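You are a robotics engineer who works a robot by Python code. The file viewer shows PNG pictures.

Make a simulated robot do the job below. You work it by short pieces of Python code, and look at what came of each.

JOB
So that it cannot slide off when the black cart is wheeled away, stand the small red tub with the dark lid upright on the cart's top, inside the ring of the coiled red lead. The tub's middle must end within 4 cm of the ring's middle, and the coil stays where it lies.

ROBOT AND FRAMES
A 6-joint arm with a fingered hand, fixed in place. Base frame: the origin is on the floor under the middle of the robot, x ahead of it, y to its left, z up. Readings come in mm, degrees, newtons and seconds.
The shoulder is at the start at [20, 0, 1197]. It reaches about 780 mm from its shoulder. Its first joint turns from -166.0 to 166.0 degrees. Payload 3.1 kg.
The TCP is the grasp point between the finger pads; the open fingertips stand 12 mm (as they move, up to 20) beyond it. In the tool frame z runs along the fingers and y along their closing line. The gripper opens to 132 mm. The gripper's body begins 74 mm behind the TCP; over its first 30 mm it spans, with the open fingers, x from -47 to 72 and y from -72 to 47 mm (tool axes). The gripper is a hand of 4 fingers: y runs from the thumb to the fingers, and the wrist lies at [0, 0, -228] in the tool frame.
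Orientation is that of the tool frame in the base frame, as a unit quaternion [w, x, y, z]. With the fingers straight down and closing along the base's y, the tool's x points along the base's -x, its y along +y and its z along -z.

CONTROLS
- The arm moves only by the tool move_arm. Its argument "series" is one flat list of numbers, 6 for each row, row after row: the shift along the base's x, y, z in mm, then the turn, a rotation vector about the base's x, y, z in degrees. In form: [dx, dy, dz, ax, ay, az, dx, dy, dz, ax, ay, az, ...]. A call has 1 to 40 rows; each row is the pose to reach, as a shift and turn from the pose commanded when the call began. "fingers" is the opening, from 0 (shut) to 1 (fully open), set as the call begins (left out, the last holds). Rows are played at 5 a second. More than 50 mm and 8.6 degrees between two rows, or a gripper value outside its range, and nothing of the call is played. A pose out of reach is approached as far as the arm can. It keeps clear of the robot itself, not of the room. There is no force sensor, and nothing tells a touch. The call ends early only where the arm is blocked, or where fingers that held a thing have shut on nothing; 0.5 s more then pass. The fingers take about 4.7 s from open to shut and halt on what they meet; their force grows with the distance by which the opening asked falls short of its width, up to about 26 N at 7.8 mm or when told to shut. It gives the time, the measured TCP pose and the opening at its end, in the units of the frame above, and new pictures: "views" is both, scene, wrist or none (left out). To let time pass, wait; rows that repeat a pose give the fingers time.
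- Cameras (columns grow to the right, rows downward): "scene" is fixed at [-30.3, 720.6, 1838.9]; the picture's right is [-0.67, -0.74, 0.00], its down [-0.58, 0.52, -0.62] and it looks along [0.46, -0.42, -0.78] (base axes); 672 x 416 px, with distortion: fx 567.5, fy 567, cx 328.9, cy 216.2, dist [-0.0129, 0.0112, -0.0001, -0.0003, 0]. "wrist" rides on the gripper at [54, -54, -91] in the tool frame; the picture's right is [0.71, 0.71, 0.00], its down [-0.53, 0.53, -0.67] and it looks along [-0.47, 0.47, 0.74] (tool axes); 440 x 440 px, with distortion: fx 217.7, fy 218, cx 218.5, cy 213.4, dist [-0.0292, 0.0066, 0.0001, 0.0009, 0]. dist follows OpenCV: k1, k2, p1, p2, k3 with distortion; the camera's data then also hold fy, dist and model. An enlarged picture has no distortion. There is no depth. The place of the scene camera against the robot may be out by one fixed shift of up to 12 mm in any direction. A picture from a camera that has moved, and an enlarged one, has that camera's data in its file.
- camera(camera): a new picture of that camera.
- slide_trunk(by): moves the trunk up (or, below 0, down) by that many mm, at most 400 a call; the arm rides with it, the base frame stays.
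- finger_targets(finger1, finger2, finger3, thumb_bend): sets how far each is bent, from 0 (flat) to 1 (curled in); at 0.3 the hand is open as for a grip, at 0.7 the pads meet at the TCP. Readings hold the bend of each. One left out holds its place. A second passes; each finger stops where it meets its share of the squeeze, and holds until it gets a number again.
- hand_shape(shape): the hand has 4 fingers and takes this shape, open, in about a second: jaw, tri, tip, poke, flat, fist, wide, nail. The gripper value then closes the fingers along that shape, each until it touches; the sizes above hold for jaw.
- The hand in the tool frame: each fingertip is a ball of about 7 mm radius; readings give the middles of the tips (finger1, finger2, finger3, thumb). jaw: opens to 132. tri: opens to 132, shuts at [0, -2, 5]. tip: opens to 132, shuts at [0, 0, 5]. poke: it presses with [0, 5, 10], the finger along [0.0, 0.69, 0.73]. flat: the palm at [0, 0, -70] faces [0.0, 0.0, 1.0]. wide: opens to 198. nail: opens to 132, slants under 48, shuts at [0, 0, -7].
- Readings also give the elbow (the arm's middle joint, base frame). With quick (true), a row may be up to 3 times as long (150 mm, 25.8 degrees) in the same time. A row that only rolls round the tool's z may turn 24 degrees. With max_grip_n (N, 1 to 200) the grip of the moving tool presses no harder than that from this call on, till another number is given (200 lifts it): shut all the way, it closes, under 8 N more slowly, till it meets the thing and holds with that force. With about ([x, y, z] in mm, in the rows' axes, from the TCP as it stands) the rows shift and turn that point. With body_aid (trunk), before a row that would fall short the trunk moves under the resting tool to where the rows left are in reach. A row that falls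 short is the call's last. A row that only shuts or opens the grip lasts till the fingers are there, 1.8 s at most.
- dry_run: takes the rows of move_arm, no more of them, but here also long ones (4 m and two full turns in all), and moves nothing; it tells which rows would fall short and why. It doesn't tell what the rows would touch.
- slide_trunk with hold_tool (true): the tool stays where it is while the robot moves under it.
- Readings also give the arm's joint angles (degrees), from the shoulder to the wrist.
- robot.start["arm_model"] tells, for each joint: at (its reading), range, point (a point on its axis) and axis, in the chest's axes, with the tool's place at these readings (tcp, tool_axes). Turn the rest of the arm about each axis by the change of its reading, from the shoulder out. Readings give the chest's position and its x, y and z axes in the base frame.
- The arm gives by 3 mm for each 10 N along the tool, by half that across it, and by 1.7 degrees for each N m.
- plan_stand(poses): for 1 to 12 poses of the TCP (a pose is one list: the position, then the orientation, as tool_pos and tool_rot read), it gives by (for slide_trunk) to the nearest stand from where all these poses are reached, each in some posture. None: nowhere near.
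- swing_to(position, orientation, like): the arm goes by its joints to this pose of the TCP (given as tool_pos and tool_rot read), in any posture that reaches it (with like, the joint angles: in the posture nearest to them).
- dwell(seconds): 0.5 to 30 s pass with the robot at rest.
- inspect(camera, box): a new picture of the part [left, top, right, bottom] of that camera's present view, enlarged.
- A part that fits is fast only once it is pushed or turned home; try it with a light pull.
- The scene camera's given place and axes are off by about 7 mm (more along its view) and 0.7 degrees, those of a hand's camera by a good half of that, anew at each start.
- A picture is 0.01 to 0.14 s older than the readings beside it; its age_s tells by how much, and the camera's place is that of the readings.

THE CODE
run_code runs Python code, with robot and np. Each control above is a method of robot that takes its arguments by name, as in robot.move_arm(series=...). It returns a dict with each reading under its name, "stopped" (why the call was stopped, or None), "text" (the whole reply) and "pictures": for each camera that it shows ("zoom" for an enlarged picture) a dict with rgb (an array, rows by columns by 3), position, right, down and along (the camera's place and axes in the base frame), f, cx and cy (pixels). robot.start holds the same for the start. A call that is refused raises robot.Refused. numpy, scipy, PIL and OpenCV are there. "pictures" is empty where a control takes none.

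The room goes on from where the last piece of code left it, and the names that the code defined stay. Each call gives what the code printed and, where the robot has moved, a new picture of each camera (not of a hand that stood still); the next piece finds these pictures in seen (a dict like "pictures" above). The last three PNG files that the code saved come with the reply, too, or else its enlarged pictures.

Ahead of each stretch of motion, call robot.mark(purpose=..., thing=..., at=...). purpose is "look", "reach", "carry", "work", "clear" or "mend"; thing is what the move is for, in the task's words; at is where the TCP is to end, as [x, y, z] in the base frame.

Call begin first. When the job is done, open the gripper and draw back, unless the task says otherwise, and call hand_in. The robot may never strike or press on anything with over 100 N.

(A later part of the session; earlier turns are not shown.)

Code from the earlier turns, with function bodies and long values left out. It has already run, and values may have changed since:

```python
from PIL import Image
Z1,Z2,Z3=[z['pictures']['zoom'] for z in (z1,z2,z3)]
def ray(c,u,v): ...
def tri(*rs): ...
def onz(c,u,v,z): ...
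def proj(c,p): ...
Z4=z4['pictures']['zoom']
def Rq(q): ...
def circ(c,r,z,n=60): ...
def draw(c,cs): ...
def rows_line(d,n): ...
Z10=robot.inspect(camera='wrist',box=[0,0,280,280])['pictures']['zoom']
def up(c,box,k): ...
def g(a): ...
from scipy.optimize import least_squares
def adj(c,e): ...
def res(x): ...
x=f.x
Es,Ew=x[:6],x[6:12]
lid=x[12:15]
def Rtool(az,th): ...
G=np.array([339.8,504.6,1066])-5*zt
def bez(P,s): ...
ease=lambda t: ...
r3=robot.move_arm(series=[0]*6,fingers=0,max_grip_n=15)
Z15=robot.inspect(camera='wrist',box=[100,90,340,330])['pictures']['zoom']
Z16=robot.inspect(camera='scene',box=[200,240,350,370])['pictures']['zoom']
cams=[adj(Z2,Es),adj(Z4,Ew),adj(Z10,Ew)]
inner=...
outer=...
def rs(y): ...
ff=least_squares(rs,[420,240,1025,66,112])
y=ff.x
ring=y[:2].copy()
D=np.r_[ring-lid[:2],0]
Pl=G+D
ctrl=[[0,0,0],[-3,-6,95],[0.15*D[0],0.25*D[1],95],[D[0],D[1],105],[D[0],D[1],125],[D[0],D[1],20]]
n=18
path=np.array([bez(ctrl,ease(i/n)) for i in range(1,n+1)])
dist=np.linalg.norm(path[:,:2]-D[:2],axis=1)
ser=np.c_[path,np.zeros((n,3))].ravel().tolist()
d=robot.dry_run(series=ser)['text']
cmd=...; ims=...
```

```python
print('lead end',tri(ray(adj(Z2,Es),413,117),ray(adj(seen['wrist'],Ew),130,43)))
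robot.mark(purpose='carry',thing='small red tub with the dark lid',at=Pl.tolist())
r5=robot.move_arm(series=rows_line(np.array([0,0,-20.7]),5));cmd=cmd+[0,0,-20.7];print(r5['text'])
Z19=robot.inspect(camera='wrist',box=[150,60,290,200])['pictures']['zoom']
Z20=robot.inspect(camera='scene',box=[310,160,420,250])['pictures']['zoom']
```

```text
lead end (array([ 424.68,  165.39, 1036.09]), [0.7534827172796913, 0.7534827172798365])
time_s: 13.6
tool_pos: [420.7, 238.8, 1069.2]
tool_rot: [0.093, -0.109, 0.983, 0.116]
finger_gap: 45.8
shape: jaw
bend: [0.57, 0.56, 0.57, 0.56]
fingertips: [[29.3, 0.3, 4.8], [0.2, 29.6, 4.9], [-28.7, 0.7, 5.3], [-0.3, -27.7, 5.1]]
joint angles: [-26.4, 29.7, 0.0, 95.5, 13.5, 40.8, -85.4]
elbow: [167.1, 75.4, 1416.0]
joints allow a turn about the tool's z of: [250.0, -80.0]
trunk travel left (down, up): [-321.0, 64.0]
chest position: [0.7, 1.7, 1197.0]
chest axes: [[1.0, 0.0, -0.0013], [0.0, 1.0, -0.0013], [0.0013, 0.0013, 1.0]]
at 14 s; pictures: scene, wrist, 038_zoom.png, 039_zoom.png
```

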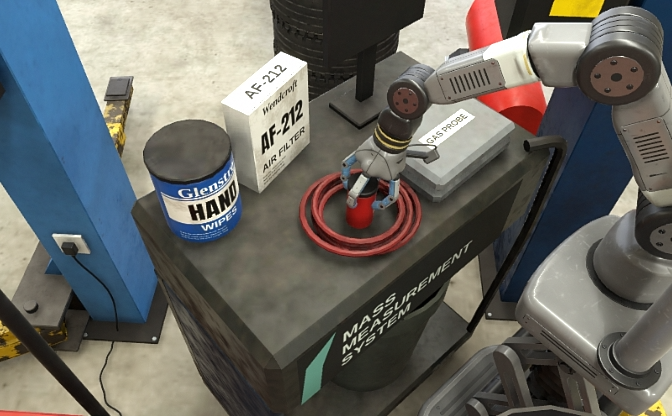

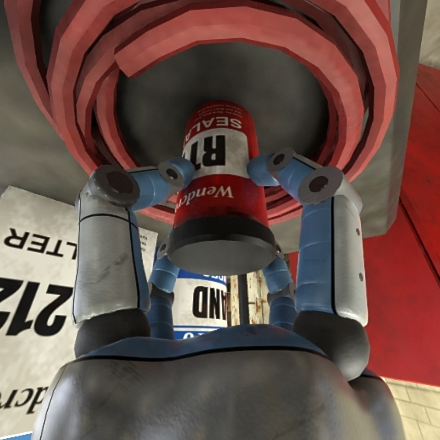

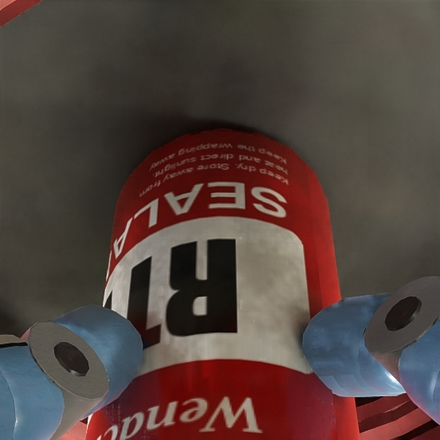

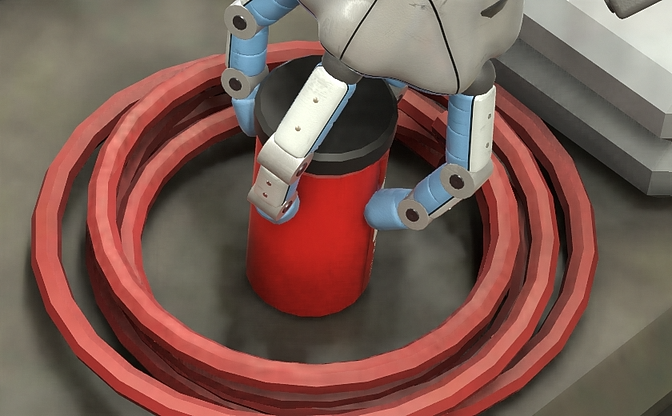

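```python
away=np.array([-70,-50,170.])
n=10;path=np.array([bez([[0,0,0],[0,0,70],[-5,-5,120],away],ease(i/n)) for i in range(1,n+1)])
ser=[0]*6*7+np.c_[path,np.zeros((n,3))].ravel().tolist()
d=robot.dry_run(series=ser)['text'];print(d)
if d.startswith('every row'):
    robot.mark(purpose='clear',thing='small red tub with the dark lid',at=(cmd+away).tolist())
    r6=robot.move_arm(series=[0]*6,fingers=0.68);print(r6['finger_gap'],r6['fingertips'])
    if r6['finger_gap']>78:
        r7=robot.move_arm(series=ser[42:],fingers=1.0);cmd=cmd+away;print(r7['text'])
        Z21=robot.inspect(camera='scene',box=[285,150,445,275])['pictures']['zoom']
```

```text
every row is in reach
fingertips at the last pose, as now bent (base frame): [[323.0, 184.0, 1228.0], [344.0, 218.0, 1240.0], [379.0, 195.0, 1240.0], [357.0, 163.0, 1228.0]]
88.9 [[50.0, 1.0, 4.9], [0.6, 51.8, 4.9], [-50.9, 0.2, 6.3], [0.4, -51.5, 4.3]]
time_s: 17.3
tool_pos: [350.3, 188.6, 1240.9]
tool_rot: [0.094, -0.109, 0.983, 0.116]
finger_gap: 131.9
shape: jaw
bend: [0.3, 0.3, 0.3, 0.3]
fingertips: [[72.3, 0.0, 4.6], [0.4, 73.0, 5.2], [-73.1, 0.0, 5.1], [-0.3, -73.0, 4.8]]
joint angles: [-24.1, 3.1, 0.0, 95.9, 10.2, 66.9, -81.4]
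elbow: [65.0, 20.1, 1467.6]
joints allow a turn about the tool's z of: [250.0, -90.0]
trunk travel left (down, up): [-321.0, 64.0]
chest position: [0.6, 1.3, 1195.8]
chest axes: [[1.0, 0.0, -0.0008], [0.0, 1.0, -0.0011], [0.0008, 0.0011, 1.0]]
at 17 s; pictures: scene, wrist, 044_zoom.png
```

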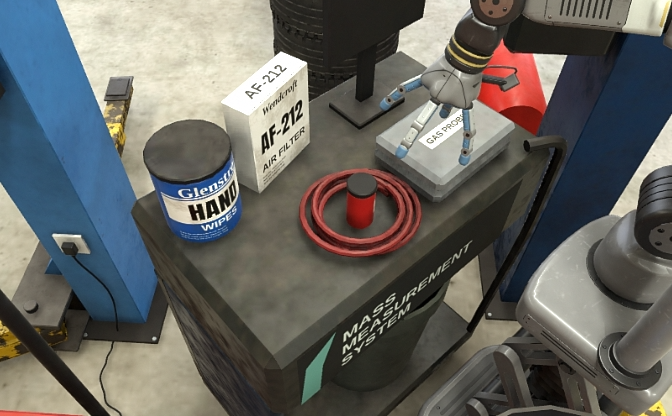

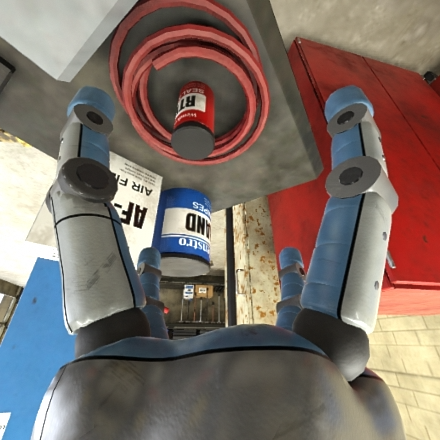

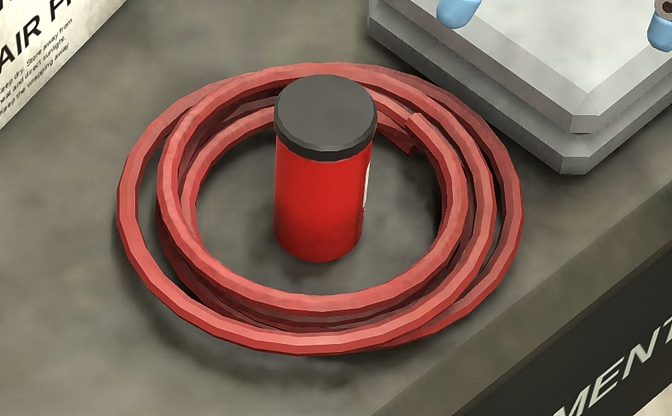

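```python
W=adj(seen['wrist'],Ew);C=adj(Z21,Es)
p,e=tri(ray(C,325,110),ray(W,192.5,143));print(p,e,'offset',np.linalg.norm(p[:2]-ring))
Image.fromarray(np.hstack([draw(c,[circ(y,y[3],y[2]),circ(y,y[4],y[2]),circ(p,25,p[2]),circ(p,25.5,1002)])[:416] for c in (C,W)])).save('a.png')
```

```text
[ 422.    239.53 1097.6 ] [0.43835951215754615, 0.4383595121576888] offset 1.8522805322541576
at 17 s; pictures: a.png
```

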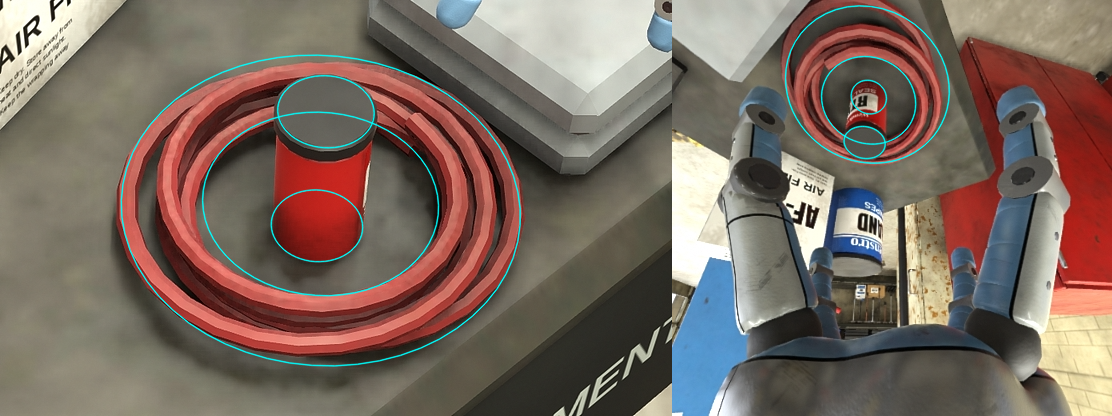

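Request:
hand_in()

```text
Handed in.
```

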